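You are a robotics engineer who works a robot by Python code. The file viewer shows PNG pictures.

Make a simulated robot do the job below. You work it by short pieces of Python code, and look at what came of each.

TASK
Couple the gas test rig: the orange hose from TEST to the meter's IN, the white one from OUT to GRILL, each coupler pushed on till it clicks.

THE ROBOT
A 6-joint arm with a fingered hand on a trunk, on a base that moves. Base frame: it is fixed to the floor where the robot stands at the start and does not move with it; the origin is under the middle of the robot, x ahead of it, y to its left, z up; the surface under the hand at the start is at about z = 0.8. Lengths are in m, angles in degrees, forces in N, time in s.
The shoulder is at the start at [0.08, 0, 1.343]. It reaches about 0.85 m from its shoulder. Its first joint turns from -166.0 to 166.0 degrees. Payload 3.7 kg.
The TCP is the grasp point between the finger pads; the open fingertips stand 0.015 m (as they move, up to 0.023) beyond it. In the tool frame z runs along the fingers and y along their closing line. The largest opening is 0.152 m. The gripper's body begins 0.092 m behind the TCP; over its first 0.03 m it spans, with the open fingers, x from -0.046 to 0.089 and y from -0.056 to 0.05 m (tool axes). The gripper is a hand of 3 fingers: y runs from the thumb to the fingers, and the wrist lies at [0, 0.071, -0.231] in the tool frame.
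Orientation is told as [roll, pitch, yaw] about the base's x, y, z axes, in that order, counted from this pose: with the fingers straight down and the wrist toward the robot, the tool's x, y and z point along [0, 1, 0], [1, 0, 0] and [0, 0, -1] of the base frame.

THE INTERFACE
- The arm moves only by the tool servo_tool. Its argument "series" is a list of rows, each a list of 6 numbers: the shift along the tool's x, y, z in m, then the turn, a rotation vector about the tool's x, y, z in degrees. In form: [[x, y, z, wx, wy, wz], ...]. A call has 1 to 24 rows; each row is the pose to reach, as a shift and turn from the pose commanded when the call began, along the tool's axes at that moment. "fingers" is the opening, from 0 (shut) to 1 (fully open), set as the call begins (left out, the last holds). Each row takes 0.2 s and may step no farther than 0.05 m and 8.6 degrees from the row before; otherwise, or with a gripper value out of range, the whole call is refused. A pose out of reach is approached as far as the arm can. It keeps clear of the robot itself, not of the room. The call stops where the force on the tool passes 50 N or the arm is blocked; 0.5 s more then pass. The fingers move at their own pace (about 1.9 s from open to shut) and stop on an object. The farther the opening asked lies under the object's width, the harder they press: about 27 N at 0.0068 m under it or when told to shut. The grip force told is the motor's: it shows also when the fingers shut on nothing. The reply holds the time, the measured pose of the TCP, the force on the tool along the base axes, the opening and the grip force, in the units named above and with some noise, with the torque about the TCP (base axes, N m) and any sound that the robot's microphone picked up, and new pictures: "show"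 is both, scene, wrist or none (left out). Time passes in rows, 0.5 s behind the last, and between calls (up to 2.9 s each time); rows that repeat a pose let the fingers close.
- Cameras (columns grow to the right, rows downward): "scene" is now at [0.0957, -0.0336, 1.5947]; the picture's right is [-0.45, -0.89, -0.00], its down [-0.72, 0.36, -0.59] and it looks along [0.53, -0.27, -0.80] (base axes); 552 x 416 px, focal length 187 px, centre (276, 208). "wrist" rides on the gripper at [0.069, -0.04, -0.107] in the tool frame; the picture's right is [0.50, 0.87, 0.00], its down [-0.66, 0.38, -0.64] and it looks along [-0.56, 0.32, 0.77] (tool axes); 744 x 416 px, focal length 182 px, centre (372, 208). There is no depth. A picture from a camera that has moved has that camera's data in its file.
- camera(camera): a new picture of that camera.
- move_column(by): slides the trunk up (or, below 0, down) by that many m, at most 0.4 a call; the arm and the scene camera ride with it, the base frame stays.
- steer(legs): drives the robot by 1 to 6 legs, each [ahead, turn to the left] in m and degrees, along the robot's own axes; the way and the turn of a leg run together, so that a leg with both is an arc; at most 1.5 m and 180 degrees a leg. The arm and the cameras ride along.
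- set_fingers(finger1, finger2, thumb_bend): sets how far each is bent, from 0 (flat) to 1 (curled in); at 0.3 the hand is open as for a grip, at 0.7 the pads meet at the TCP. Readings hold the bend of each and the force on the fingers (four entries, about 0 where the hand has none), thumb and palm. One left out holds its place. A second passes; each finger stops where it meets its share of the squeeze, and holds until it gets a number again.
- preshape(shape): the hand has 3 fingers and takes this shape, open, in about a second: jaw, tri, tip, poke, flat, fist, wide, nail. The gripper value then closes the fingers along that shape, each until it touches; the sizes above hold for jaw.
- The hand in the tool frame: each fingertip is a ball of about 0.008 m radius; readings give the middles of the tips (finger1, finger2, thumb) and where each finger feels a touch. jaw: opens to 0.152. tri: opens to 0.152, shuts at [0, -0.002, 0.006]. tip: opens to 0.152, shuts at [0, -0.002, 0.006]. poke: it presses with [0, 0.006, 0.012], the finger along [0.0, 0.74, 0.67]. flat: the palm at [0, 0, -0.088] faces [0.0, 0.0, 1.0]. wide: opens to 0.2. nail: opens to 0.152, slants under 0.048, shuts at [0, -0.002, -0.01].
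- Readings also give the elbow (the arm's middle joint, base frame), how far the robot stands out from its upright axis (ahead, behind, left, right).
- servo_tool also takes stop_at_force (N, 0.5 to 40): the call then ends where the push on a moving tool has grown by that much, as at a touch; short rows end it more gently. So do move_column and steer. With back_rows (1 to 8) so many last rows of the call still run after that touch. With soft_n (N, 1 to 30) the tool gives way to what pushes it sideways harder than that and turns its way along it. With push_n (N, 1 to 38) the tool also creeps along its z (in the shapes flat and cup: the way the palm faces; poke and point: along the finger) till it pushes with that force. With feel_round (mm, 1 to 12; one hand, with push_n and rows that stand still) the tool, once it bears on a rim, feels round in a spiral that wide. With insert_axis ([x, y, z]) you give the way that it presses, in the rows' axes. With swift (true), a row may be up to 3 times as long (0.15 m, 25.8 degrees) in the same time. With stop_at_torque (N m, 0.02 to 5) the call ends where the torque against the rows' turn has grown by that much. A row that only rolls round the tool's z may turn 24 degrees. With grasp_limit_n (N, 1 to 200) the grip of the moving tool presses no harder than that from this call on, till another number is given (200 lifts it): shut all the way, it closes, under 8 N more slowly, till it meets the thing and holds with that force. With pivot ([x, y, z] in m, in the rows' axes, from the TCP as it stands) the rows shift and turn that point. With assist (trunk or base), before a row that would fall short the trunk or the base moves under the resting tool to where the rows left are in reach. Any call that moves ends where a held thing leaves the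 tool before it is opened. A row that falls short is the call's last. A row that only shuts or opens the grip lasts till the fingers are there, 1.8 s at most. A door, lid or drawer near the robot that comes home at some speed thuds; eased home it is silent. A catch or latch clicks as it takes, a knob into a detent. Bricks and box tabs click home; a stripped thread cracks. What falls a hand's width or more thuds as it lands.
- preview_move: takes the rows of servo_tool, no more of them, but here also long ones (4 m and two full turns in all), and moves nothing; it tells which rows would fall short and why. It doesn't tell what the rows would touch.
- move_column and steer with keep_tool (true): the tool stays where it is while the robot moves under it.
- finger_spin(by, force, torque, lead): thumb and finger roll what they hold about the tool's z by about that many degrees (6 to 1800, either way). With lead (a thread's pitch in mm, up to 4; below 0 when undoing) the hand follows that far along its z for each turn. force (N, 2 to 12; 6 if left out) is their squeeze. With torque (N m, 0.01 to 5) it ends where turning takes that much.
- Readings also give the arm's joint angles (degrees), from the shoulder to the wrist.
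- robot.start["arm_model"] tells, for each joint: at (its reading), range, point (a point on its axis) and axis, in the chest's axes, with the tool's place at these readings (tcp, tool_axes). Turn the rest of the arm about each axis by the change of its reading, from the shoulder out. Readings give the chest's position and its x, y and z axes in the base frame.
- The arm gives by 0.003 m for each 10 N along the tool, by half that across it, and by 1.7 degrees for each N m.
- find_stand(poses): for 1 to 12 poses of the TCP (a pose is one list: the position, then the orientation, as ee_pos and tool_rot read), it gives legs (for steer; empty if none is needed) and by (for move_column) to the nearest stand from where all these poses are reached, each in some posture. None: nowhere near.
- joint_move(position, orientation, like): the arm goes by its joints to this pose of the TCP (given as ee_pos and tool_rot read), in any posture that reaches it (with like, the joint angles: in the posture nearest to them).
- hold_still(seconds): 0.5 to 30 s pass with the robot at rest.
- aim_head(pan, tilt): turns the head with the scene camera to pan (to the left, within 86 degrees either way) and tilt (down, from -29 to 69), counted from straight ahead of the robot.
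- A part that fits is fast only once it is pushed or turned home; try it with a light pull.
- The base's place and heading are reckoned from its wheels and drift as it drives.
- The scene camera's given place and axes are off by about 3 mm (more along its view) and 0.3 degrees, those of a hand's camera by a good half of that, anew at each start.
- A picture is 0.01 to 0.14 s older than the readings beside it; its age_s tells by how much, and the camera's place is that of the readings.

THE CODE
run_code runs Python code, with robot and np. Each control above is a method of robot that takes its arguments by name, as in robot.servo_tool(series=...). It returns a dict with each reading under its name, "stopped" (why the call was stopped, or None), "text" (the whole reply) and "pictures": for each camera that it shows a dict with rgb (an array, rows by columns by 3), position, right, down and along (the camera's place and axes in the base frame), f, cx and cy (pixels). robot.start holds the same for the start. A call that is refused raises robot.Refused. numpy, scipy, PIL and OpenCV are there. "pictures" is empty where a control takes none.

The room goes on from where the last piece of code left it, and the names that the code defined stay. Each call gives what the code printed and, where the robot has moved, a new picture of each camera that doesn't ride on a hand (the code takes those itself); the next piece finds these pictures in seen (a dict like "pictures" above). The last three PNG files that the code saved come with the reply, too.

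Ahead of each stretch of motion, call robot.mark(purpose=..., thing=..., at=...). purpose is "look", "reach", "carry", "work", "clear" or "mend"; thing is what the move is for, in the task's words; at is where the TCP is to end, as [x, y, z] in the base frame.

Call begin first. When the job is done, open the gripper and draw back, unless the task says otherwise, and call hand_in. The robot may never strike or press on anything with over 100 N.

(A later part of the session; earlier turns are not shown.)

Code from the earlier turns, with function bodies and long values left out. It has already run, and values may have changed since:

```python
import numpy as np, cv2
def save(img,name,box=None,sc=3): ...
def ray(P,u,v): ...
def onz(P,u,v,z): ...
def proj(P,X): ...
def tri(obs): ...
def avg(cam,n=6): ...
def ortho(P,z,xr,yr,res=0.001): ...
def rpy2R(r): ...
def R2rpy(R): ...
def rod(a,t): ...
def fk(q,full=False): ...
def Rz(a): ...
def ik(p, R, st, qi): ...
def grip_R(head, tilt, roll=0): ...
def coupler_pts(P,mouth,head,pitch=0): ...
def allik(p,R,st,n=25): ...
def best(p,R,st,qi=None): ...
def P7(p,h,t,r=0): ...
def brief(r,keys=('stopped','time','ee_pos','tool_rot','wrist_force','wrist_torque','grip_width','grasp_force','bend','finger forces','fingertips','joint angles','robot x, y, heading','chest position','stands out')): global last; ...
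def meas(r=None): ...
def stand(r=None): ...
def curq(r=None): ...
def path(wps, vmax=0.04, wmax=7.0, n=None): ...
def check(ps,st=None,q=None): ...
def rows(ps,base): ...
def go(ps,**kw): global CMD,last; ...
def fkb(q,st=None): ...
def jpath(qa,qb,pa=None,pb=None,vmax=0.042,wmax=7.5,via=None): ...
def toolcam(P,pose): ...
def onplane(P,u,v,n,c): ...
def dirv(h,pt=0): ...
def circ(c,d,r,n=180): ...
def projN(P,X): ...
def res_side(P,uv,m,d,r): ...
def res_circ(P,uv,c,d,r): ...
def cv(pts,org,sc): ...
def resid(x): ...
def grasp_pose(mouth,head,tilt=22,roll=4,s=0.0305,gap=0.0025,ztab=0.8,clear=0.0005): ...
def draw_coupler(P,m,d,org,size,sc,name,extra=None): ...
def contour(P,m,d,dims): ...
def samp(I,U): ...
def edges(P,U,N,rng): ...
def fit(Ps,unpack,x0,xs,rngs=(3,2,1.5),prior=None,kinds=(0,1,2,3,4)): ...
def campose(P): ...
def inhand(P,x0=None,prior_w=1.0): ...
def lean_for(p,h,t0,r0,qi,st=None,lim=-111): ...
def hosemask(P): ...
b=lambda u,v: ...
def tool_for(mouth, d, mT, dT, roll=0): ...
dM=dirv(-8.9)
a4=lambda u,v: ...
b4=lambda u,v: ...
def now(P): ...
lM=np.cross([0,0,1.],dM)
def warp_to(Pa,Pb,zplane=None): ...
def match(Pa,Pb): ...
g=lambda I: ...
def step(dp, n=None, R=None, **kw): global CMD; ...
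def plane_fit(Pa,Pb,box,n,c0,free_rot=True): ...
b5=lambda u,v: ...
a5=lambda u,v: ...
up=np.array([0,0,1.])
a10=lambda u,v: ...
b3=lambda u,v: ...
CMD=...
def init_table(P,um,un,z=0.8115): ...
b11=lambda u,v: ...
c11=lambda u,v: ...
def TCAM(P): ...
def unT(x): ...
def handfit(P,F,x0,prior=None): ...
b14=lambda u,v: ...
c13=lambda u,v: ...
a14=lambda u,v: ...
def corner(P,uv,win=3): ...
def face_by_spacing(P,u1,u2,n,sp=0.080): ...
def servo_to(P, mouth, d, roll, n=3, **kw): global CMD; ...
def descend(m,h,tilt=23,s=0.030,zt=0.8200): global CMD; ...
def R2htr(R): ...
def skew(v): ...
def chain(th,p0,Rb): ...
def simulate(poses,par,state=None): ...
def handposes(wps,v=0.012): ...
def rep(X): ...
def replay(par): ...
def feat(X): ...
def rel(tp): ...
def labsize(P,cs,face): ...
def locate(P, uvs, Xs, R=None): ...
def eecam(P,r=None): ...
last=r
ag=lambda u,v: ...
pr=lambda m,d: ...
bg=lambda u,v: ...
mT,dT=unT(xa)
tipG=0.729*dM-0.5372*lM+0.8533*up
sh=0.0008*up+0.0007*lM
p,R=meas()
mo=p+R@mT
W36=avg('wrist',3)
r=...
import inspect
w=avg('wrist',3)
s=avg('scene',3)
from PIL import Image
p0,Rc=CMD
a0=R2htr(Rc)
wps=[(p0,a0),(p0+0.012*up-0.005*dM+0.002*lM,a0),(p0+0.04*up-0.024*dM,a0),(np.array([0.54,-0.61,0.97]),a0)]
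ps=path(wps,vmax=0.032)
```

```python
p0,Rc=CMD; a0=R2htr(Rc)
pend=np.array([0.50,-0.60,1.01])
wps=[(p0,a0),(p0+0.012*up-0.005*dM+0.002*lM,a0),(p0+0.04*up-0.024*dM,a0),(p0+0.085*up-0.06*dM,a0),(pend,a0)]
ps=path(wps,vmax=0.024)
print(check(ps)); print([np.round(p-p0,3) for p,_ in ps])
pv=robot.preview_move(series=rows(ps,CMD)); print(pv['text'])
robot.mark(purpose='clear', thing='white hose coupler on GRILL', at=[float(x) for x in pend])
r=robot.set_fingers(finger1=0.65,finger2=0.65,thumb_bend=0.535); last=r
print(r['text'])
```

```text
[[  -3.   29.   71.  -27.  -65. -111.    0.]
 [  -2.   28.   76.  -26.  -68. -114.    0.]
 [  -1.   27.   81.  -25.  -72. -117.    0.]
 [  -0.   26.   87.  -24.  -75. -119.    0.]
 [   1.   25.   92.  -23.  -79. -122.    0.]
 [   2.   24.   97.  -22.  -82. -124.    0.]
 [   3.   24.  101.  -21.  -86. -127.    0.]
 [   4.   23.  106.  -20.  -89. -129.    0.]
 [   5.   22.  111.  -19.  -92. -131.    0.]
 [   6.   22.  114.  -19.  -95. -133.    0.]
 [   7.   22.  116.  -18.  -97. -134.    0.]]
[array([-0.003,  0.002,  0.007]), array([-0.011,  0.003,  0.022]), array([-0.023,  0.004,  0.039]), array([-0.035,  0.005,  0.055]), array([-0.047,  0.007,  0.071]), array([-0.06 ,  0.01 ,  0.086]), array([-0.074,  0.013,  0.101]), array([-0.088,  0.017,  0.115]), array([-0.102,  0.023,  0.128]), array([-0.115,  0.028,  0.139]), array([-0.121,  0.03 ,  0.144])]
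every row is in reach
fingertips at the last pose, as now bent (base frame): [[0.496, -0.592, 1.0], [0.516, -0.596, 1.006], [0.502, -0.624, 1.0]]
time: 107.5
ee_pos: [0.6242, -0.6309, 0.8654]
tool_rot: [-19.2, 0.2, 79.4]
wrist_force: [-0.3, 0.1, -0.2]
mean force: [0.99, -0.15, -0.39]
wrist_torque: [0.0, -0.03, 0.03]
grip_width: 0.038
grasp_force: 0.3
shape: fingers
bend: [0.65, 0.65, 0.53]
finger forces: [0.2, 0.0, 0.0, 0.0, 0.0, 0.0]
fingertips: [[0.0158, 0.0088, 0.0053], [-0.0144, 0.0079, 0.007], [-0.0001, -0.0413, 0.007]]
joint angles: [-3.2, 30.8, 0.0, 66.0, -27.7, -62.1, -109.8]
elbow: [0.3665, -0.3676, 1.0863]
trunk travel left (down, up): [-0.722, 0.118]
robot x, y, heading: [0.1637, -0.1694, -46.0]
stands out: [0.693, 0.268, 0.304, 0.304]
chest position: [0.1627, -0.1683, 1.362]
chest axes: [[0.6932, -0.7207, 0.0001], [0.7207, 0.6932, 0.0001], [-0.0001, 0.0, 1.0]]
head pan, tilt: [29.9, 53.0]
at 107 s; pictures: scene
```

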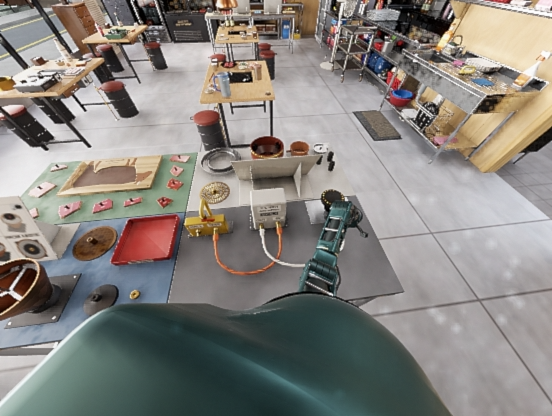

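```python
r=go(ps[:5])
if not r['stopped']:
    r=go(ps[5:],fingers=1.0)
w=avg('wrist',4); s=avg('scene',6)
Image.fromarray(np.clip(w['rgb'],0,255).astype(np.uint8)).resize((1488,832),Image.LANCZOS).save('w.png')
Image.fromarray(np.clip(s['rgb'],0,255).astype(np.uint8)).crop((170,170,400,310)).resize((1380,840),Image.LANCZOS).save('s.png')
```

```text
time: 109.1
ee_pos: [0.5763, -0.6207, 0.9359]
tool_rot: [-19.3, 0.2, 79.3]
wrist_force: [-0.7, 0.2, 0.5]
wrist_torque: [0.0, 0.02, 0.04]
grip_width: 0.0372
grasp_force: 0.0
shape: fingers
bend: [0.65, 0.65, 0.53]
finger forces: [0.1, 0.1, 0.0, 0.0, 0.1, 0.0]
fingertips: [[0.0158, 0.0088, 0.0053], [-0.0152, 0.0086, 0.0062], [-0.0001, -0.0406, 0.0059]]
joint angles: [0.1, 25.5, 0.0, 90.6, -22.7, -78.2, -121.6]
elbow: [0.343, -0.3564, 1.0681]
joints allow a turn about the tool's z of: [70.0, -40.0]
trunk travel left (down, up): [-0.722, 0.118]
robot x, y, heading: [0.1637, -0.1694, -46.0]
stands out: [0.654, 0.268, 0.304, 0.304]
chest position: [0.1631, -0.1685, 1.362]
chest axes: [[0.6934, -0.7206, -0.0001], [0.7206, 0.6934, 0.0], [0.0001, -0.0001, 1.0]]
head pan, tilt: [29.9, 53.0]
err mm [ 2.8101  2.6734 -1.1151] deg [0.111  0.062  0.2112]
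time: 110.7
ee_pos: [0.5027, -0.5997, 1.0111]
tool_rot: [-19.3, 0.2, 79.4]
wrist_force: [-0.2, -0.8, -0.5]
wrist_torque: [-0.04, 0.05, 0.02]
grip_width: 0.1502
grasp_force: 0.1
shape: jaw
bend: [0.3, 0.3, 0.31]
finger forces: [0.0, 0.1, 0.0, 0.0, 0.0, 0.0]
fingertips: [[0.0726, 0.0422, 0.006], [-0.0734, 0.0424, 0.0057], [-0.0001, -0.0855, 0.0058]]
joint angles: [6.3, 22.3, 0.0, 115.2, -18.4, -96.4, -133.7]
elbow: [0.3158, -0.3547, 1.0587]
joints allow a turn about the tool's z of: [30.0, -40.0]
trunk travel left (down, up): [-0.722, 0.118]
robot x, y, heading: [0.1637, -0.1694, -46.0]
stands out: [0.611, 0.268, 0.304, 0.304]
chest position: [0.163, -0.1685, 1.362]
chest axes: [[0.6934, -0.7206, -0.0001], [0.7206, 0.6934, 0.0001], [0.0001, -0.0001, 1.0]]
head pan, tilt: [29.9, 53.0]
err mm [2.7 0.3 1.1] deg [0.1109 0.0621 0.3112]
at 111 s; pictures: scene, w.png, s.png
```

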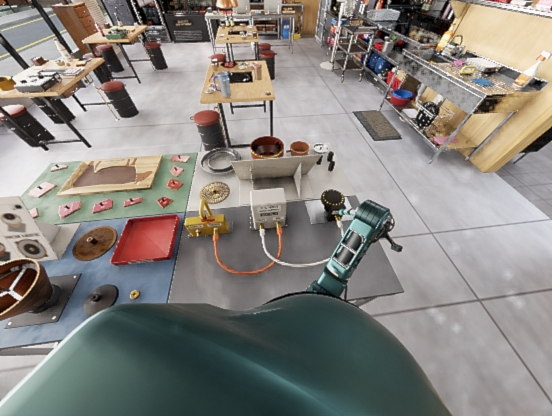

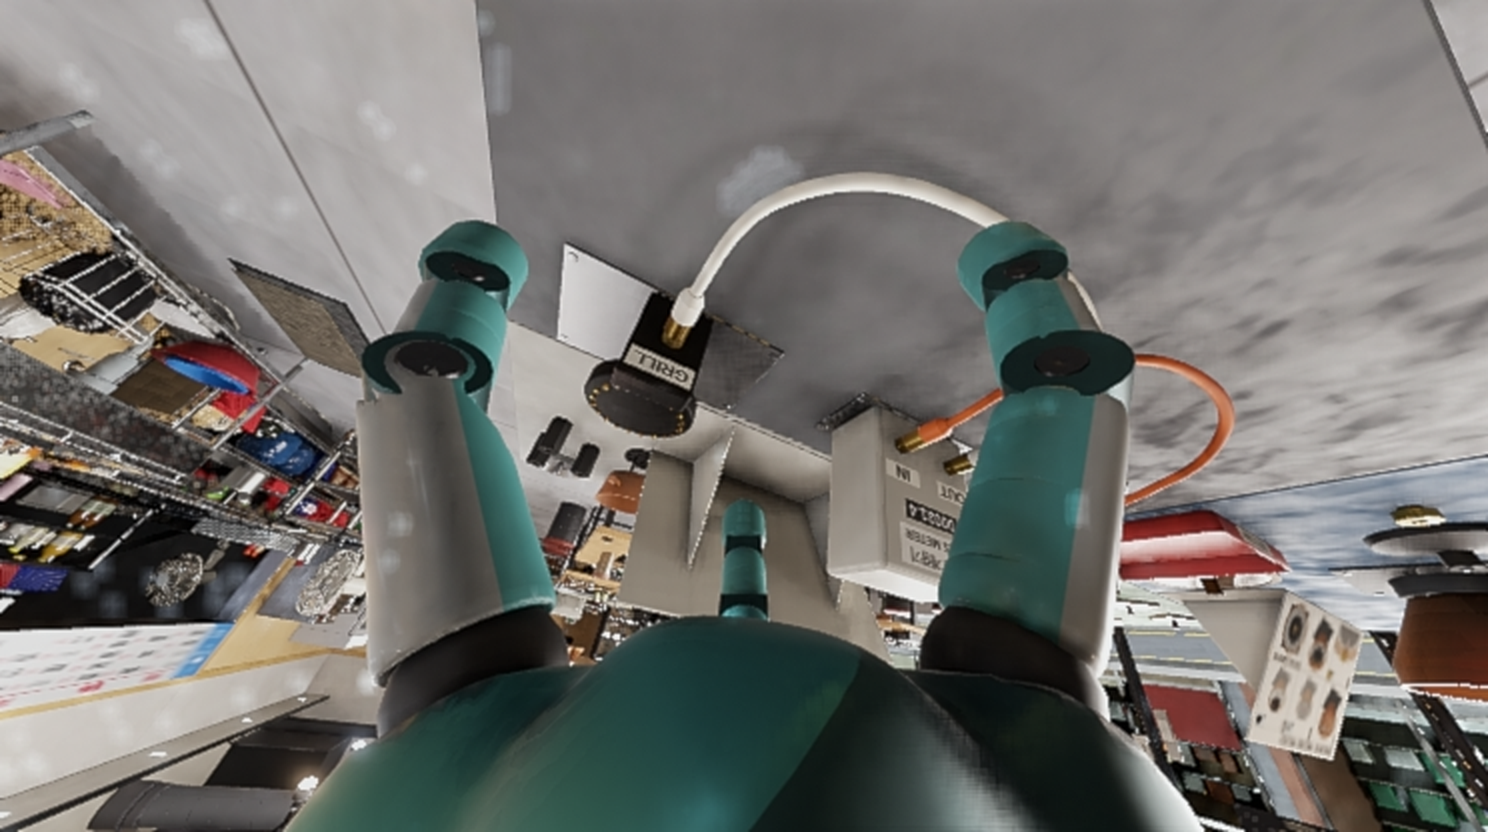

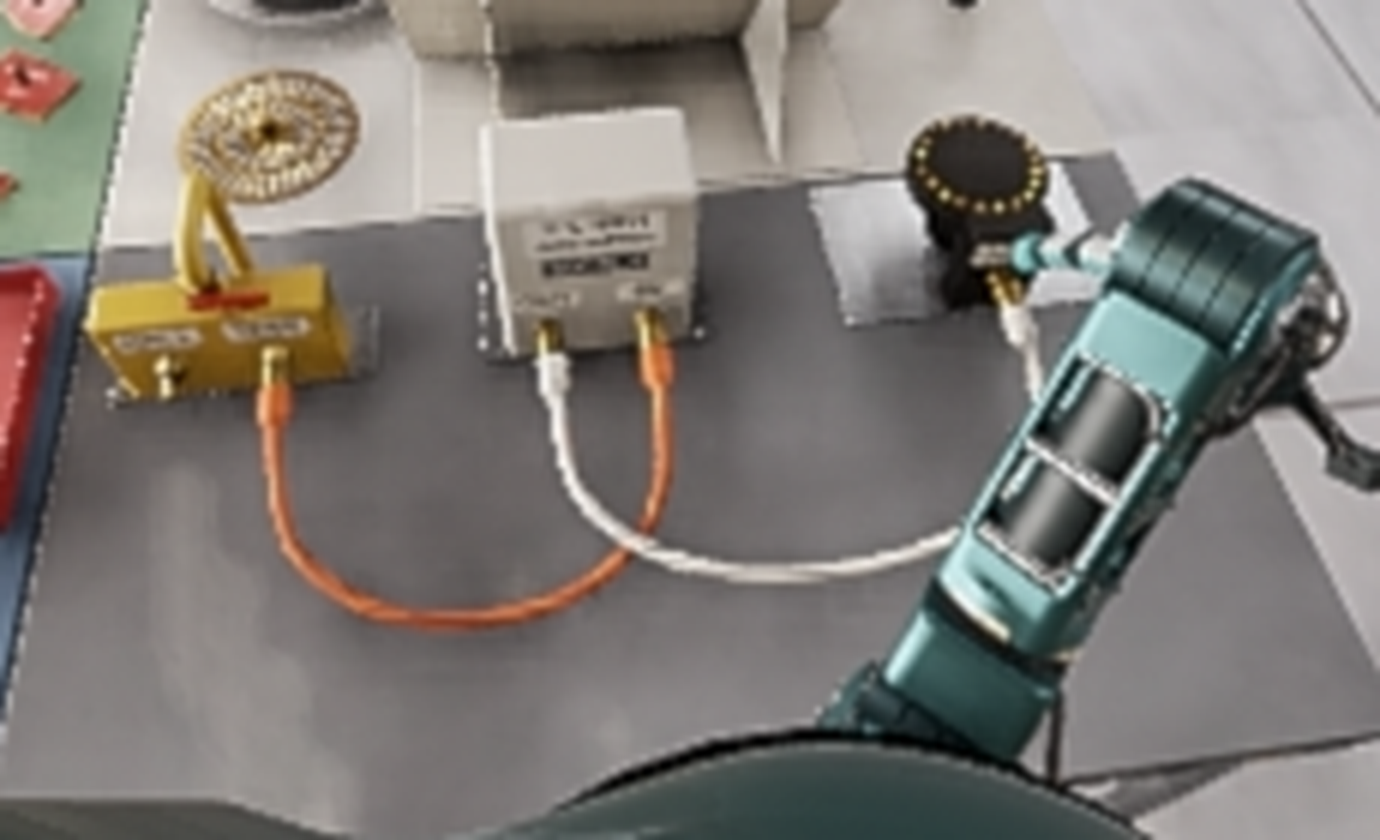

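```python
im=Image.fromarray(np.clip(w['rgb'],0,255).astype(np.uint8))
a=im.crop((305,130,375,200)).rotate(180).resize((700,700),Image.LANCZOS)
b=im.crop((430,185,500,255)).rotate(180).resize((700,700),Image.LANCZOS)
o=Image.new('RGB',(1400,700));o.paste(a,(0,0));o.paste(b,(700,0));o.save('z.png')
```

```text
at 111 s; pictures: z.png
```

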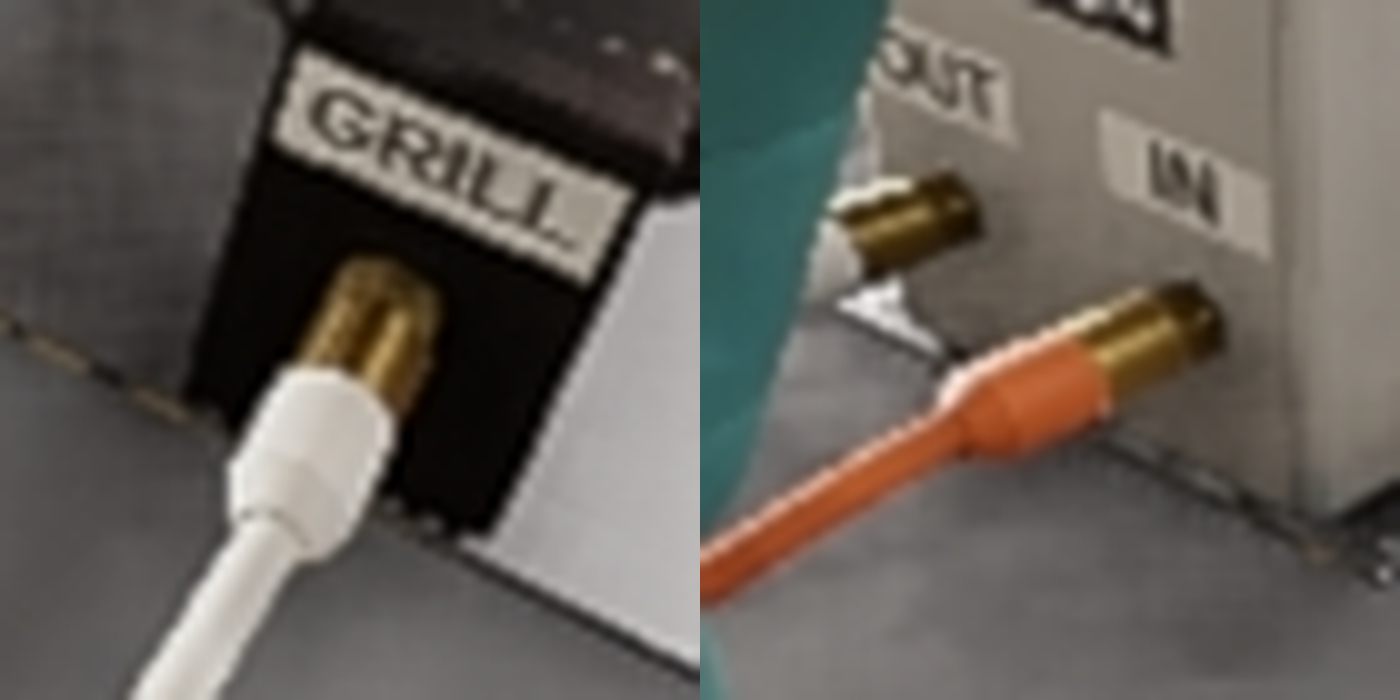

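Request:
hand_in()

```text
Handed in.
```

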